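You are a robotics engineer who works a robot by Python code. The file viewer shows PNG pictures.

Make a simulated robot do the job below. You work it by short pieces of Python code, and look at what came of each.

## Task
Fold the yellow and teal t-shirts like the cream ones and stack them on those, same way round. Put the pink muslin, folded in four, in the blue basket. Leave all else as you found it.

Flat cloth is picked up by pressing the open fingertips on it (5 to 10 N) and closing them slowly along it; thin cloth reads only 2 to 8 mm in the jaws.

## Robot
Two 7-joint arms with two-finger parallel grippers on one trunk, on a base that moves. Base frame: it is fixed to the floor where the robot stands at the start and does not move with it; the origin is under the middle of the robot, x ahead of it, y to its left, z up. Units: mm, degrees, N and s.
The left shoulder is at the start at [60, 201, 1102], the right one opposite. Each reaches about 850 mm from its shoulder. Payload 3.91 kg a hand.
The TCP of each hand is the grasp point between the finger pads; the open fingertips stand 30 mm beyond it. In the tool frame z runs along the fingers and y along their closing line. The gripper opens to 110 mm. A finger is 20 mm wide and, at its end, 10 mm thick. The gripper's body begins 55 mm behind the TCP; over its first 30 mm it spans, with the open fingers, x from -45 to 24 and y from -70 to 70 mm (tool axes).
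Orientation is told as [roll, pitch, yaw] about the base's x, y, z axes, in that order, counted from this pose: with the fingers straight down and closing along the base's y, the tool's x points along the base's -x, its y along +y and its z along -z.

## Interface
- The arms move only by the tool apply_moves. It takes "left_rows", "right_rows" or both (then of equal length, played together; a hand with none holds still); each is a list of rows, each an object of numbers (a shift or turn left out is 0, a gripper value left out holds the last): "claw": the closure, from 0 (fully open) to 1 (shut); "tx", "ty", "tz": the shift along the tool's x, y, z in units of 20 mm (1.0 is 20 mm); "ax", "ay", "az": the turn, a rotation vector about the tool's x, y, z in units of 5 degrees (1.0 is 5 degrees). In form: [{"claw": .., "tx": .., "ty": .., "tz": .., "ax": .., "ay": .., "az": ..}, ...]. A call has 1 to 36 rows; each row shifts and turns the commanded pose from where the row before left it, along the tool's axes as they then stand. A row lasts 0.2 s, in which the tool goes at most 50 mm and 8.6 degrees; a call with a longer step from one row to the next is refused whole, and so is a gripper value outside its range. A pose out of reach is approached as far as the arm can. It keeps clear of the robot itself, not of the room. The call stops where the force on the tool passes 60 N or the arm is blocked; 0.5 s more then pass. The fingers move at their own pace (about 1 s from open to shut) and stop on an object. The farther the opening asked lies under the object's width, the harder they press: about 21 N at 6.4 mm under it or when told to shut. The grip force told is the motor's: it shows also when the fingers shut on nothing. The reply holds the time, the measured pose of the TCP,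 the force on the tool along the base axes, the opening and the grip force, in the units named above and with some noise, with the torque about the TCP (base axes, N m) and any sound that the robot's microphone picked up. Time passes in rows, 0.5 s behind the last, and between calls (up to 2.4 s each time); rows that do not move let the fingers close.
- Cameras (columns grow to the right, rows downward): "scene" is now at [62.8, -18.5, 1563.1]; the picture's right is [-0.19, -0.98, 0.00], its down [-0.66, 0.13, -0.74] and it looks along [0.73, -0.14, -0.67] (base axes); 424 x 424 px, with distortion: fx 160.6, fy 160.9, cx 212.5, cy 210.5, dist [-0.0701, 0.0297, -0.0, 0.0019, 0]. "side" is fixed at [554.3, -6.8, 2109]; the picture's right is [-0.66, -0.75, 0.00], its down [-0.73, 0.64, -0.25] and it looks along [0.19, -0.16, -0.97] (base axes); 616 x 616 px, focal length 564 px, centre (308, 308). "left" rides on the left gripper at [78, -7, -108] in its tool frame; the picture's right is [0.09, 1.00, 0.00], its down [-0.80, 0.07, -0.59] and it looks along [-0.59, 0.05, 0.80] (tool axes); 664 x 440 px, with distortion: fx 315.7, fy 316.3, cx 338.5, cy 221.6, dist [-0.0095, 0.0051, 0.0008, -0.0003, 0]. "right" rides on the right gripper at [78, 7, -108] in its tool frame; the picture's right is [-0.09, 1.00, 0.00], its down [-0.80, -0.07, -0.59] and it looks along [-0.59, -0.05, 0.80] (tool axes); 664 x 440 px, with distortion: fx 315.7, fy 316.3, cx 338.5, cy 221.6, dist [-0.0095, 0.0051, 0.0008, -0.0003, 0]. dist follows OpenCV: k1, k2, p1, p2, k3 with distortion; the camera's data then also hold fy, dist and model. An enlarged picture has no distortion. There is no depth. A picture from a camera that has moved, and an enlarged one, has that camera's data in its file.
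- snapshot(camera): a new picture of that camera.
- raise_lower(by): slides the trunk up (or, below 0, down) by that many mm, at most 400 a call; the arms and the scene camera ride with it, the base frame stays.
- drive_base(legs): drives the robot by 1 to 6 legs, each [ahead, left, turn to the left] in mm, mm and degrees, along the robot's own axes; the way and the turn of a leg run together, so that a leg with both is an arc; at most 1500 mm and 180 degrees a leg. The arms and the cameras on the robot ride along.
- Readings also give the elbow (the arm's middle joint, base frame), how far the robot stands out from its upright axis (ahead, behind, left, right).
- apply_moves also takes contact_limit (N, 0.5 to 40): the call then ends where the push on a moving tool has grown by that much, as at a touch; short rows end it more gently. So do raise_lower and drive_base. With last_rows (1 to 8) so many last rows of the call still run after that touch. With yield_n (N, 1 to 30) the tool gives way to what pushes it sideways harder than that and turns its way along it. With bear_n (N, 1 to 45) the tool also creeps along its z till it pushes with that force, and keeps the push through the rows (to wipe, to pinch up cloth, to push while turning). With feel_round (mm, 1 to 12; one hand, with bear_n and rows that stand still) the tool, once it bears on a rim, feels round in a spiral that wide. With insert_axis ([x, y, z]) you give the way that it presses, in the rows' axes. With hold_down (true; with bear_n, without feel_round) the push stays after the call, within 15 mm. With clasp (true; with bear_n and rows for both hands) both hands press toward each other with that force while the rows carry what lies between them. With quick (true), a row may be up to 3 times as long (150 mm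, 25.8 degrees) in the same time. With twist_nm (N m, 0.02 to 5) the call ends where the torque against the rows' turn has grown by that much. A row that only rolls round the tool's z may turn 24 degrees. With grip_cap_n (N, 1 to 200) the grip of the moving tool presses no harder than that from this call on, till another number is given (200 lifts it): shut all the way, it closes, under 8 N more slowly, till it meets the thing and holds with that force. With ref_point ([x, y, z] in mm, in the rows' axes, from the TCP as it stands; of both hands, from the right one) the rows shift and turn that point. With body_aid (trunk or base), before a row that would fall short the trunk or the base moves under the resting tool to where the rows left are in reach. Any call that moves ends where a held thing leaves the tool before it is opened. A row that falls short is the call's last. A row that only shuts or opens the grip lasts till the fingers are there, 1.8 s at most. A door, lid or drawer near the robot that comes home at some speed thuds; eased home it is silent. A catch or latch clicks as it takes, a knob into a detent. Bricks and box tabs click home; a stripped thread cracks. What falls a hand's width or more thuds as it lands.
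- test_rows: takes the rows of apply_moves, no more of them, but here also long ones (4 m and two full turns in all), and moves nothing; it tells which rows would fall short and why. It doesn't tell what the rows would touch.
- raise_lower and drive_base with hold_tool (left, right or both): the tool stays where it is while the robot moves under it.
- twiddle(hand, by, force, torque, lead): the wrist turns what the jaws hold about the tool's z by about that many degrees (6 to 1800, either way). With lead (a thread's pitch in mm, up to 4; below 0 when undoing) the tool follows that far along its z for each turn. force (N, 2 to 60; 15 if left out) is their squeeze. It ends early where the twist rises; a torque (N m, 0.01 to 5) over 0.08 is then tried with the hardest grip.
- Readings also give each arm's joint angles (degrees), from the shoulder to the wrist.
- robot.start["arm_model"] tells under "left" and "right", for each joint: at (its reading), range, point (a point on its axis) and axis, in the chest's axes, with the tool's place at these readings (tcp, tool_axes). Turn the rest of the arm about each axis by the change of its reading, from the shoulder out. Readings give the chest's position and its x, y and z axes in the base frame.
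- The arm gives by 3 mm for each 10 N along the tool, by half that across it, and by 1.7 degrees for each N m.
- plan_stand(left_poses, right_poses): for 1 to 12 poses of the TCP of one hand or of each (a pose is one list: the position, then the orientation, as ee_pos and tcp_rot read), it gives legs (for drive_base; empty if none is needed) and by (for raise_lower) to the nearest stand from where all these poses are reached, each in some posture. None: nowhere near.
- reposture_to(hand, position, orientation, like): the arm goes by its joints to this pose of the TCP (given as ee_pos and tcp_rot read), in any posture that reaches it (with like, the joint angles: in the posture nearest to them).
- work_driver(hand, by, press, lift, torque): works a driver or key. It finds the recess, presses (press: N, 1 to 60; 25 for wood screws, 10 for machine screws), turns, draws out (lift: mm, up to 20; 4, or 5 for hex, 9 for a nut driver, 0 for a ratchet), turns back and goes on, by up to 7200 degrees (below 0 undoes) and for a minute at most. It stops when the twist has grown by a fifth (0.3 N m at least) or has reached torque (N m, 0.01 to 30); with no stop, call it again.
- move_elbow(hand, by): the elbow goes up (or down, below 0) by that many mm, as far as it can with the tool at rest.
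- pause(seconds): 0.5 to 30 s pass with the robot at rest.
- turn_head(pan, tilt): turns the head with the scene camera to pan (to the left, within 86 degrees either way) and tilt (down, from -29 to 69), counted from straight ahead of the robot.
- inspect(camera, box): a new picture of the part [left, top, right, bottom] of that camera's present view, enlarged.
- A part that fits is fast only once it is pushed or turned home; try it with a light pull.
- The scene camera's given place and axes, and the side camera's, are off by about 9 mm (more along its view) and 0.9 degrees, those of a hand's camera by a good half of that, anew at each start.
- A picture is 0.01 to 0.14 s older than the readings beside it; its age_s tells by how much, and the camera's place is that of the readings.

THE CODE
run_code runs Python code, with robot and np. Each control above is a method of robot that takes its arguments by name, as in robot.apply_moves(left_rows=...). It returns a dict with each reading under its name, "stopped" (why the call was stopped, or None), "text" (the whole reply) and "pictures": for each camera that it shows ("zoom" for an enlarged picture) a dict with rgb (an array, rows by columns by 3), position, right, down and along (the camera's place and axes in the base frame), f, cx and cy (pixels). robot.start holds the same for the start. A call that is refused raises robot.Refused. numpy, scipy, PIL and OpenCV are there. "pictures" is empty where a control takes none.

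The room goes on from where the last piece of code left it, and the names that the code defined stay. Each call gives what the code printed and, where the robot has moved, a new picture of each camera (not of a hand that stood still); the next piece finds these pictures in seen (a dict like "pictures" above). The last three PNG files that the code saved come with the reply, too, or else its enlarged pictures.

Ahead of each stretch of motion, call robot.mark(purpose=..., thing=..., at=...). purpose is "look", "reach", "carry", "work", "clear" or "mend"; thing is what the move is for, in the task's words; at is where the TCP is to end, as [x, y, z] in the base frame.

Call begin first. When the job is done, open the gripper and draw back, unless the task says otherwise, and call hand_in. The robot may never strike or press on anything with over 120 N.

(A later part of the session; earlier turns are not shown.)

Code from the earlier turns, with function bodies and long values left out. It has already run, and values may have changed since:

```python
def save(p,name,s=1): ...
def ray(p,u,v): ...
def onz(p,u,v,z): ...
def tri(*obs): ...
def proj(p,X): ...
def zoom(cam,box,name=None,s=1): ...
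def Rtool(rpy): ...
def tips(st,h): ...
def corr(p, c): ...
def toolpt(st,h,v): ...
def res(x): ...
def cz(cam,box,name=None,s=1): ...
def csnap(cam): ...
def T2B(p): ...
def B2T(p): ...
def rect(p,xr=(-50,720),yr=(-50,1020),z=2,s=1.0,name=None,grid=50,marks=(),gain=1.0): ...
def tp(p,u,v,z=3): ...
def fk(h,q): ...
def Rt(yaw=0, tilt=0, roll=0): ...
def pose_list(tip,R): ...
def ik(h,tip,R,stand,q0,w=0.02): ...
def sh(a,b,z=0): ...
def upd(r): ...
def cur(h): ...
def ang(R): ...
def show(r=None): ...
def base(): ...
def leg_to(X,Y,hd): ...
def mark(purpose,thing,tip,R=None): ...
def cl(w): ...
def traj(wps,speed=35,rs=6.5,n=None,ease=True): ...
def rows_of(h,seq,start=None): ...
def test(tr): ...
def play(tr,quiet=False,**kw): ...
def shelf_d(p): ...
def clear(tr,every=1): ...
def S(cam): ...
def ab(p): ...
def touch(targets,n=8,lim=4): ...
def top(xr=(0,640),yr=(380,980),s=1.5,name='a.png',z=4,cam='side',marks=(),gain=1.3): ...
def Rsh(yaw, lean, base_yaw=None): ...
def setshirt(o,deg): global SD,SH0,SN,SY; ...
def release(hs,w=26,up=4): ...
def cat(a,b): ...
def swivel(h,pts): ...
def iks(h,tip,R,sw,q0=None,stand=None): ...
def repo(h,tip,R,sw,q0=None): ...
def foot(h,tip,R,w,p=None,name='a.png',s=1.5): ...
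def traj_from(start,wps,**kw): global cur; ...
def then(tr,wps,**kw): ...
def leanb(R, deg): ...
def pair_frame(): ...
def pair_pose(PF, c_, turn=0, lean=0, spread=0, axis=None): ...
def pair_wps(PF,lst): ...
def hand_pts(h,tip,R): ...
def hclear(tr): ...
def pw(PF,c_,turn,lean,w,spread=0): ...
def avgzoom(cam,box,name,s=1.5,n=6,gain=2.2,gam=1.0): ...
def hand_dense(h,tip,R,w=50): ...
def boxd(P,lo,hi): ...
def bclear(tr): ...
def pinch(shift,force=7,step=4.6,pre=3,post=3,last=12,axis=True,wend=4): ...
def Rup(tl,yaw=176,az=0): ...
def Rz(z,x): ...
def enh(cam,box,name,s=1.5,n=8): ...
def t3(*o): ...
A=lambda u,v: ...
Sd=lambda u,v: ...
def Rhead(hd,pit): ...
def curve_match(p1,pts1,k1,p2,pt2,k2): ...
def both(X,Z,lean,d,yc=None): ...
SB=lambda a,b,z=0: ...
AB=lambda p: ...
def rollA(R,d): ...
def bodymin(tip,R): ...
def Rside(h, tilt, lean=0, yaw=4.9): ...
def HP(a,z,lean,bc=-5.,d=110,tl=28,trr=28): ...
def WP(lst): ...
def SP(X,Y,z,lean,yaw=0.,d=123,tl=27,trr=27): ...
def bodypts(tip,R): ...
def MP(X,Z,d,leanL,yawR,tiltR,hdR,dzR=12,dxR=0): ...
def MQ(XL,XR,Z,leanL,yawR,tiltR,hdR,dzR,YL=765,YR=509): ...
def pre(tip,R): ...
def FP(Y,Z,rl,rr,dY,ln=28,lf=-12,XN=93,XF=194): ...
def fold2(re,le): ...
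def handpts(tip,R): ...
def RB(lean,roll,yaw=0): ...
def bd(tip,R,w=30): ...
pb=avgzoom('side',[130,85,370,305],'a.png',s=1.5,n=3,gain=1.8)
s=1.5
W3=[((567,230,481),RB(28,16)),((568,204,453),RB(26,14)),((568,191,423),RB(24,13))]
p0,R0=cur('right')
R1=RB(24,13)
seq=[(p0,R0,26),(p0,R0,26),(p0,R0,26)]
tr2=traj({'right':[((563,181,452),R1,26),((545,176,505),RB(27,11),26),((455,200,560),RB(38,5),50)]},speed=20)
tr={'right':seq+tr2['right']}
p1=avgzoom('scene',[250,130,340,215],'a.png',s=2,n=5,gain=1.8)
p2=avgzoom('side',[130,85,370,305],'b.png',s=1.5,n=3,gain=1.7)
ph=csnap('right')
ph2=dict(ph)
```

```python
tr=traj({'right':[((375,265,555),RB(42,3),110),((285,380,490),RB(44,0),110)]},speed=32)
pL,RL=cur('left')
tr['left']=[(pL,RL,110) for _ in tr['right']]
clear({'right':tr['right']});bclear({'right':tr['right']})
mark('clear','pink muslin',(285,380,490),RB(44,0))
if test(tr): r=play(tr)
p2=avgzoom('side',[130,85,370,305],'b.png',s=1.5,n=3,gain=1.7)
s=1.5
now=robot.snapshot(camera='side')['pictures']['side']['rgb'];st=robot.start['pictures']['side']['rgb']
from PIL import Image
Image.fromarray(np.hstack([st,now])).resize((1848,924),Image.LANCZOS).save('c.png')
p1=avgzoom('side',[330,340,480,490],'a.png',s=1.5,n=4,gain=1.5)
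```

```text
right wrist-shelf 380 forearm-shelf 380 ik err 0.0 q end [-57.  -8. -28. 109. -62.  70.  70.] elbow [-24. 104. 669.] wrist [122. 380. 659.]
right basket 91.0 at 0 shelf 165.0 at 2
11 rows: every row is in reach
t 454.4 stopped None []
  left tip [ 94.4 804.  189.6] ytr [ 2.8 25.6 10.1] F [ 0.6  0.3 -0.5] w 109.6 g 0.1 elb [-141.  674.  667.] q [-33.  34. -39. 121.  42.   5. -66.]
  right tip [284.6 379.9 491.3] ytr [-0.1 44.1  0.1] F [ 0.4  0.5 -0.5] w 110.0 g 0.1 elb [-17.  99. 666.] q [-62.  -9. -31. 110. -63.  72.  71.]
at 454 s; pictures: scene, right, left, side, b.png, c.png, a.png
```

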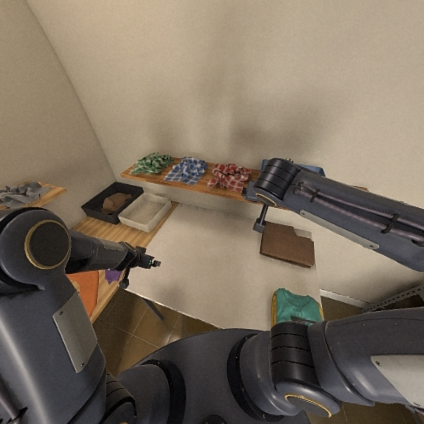

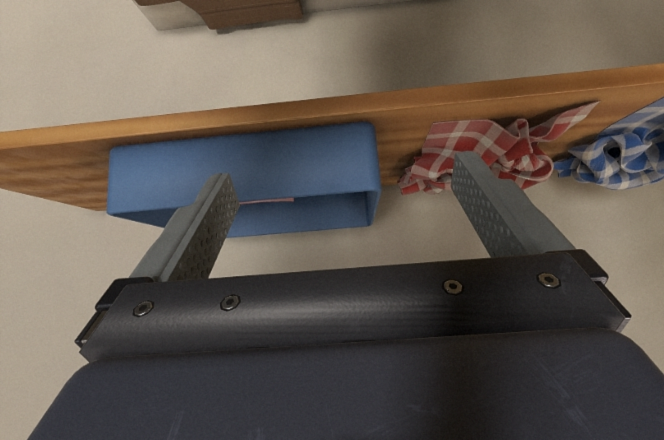

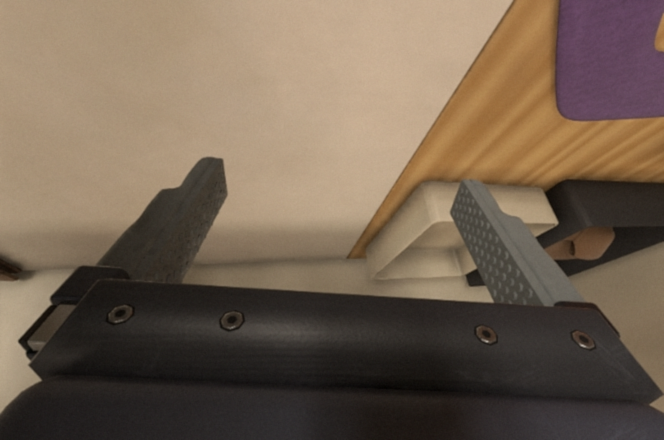

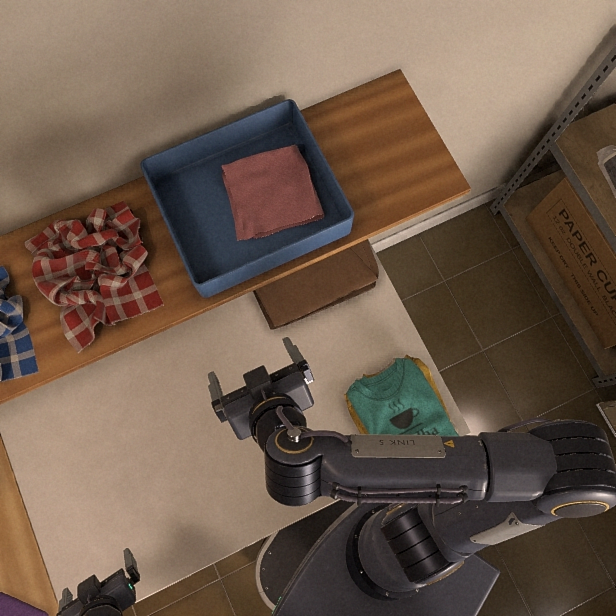

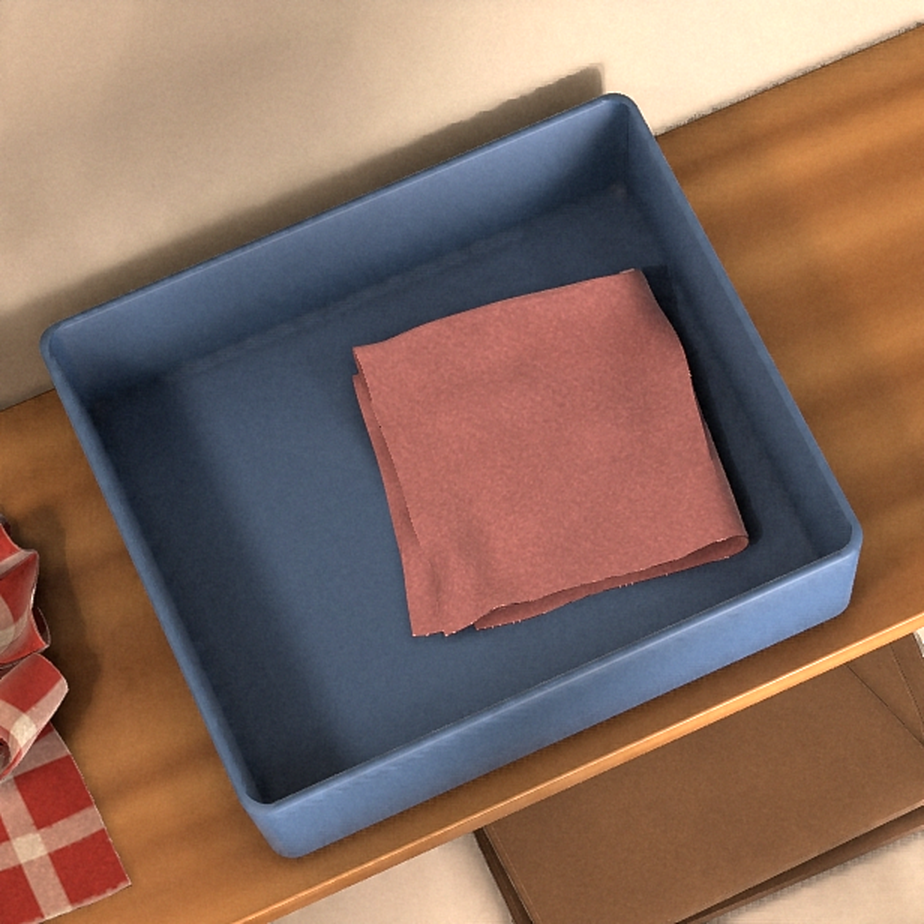

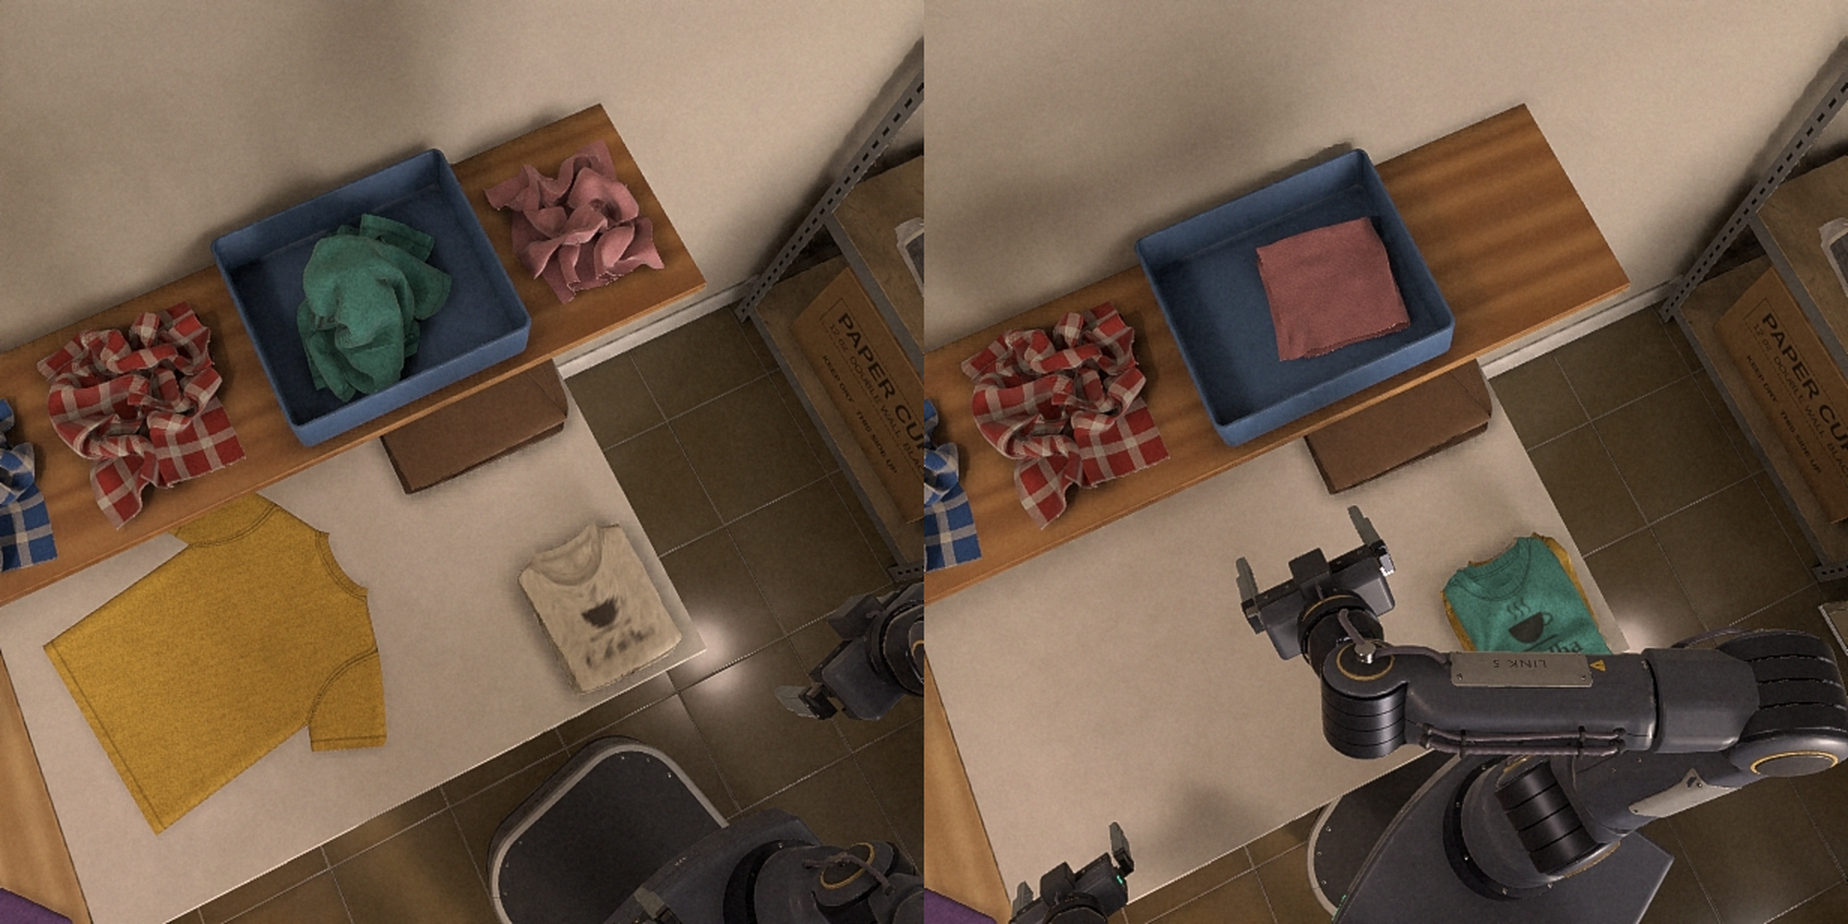

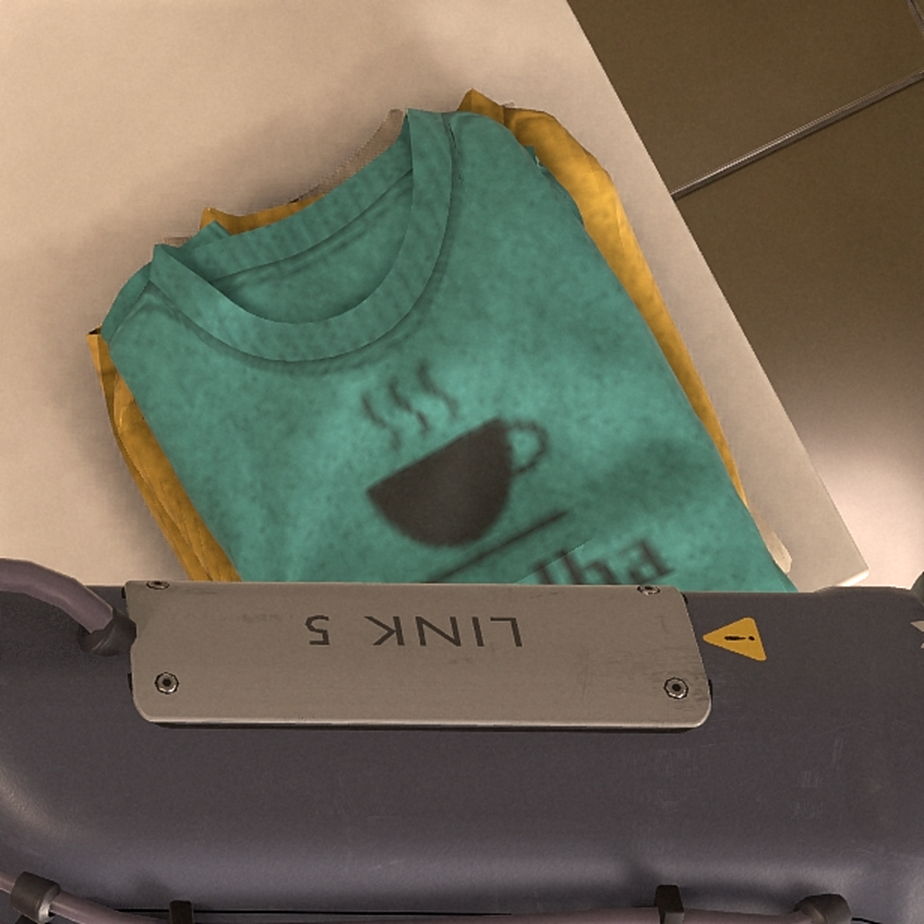

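```python
C=[tp(p2,u/1.5,v/1.5,403) for u,v in [(355,348),(638,270),(747,540),(413,635)]]
print(C,[round(float(np.linalg.norm(C[i]-C[(i+1)%4]))) for i in range(4)])
a=robot.start['pictures']['scene']['rgb'];b=robot.snapshot(camera='scene')['pictures']['scene']['rgb']
Image.fromarray(np.hstack([a,b])).resize((1696,848),Image.LANCZOS).save('a.png')
p7=avgzoom('scene',[255,270,340,345],'b.png',s=2,n=5,gain=1.5)
p8=avgzoom('scene',[0,140,190,330],'c.png',s=2,n=5,gain=1.4)
```

```text
[array([645., 283.]), array([625., 146.]), array([479., 159.]), array([503., 316.])] [138, 147, 159, 146]
at 454 s; pictures: a.png, b.png, c.png
```

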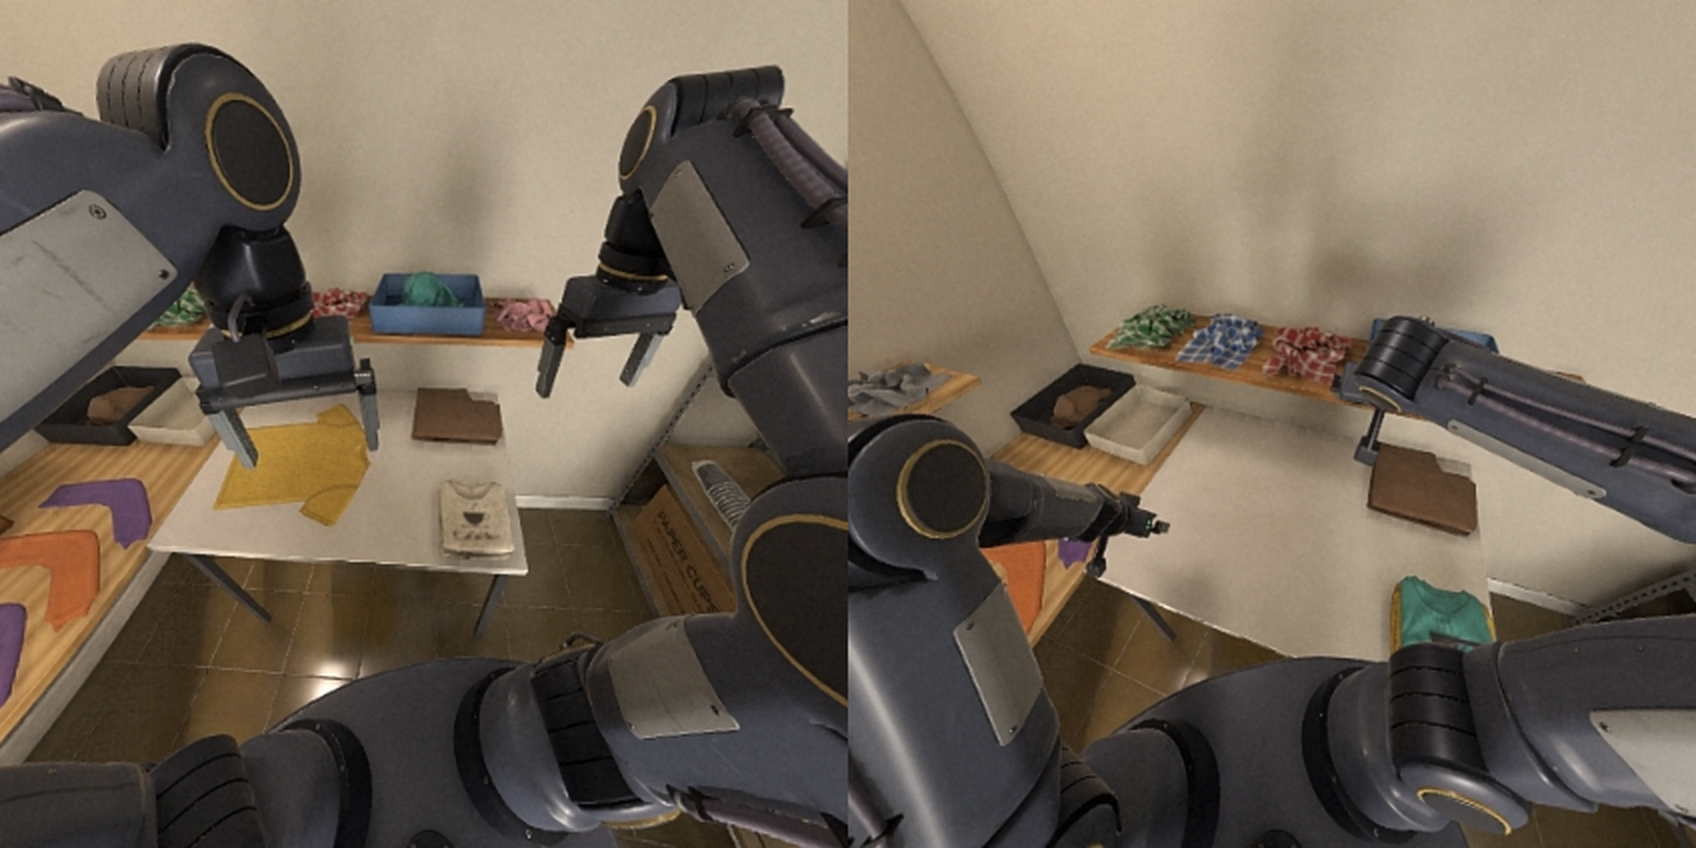

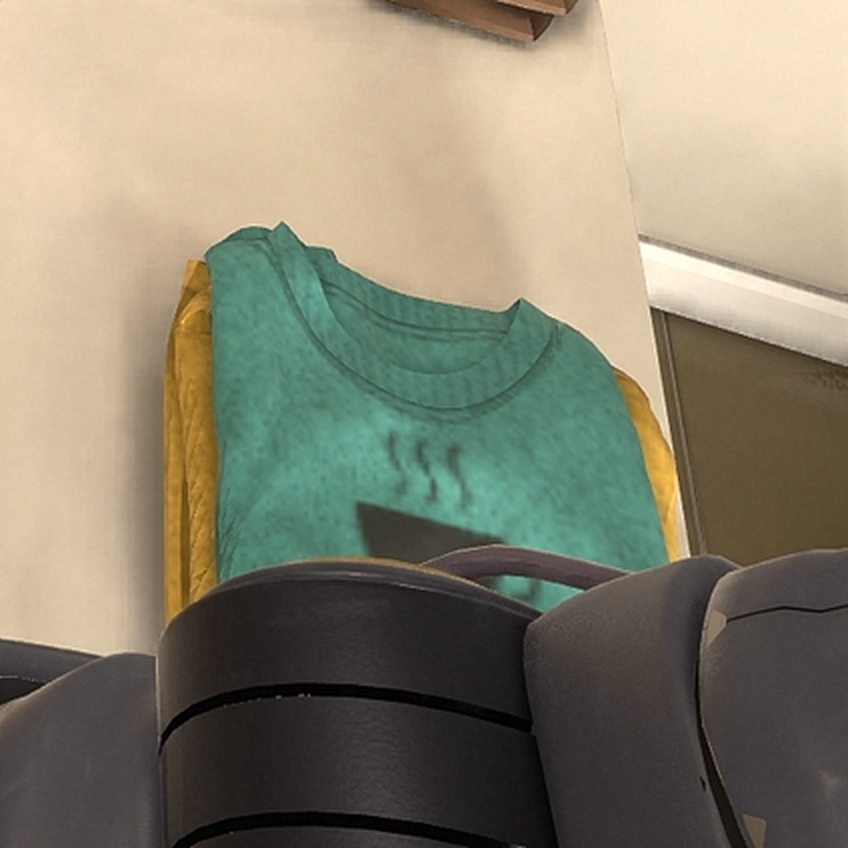

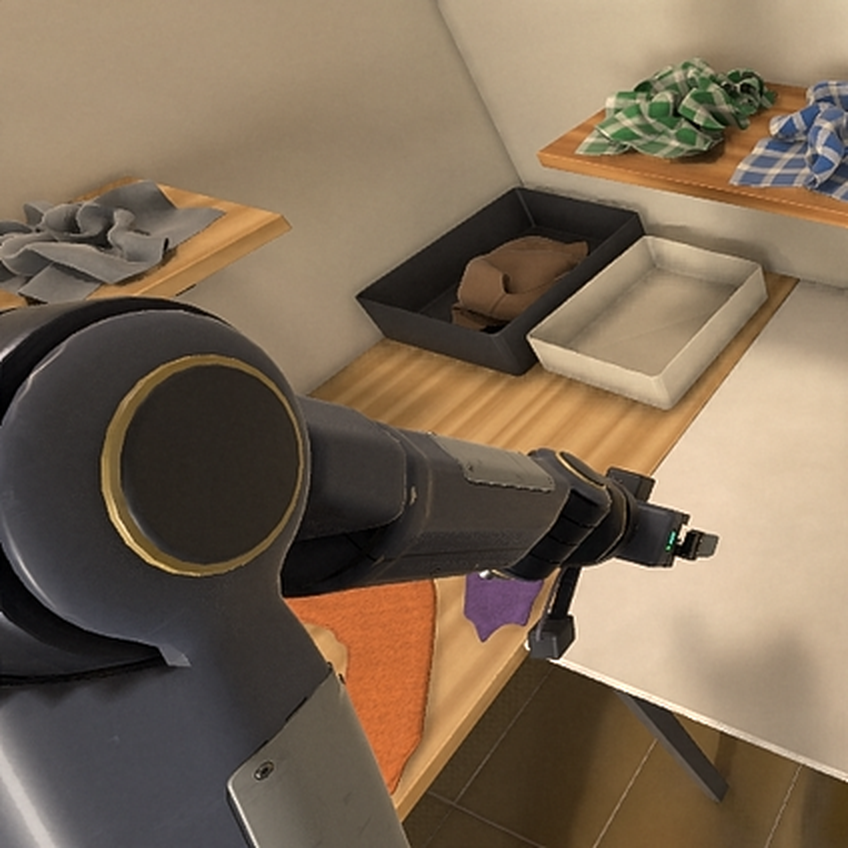

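Request:
hand_in()

```text
Handed in.
```

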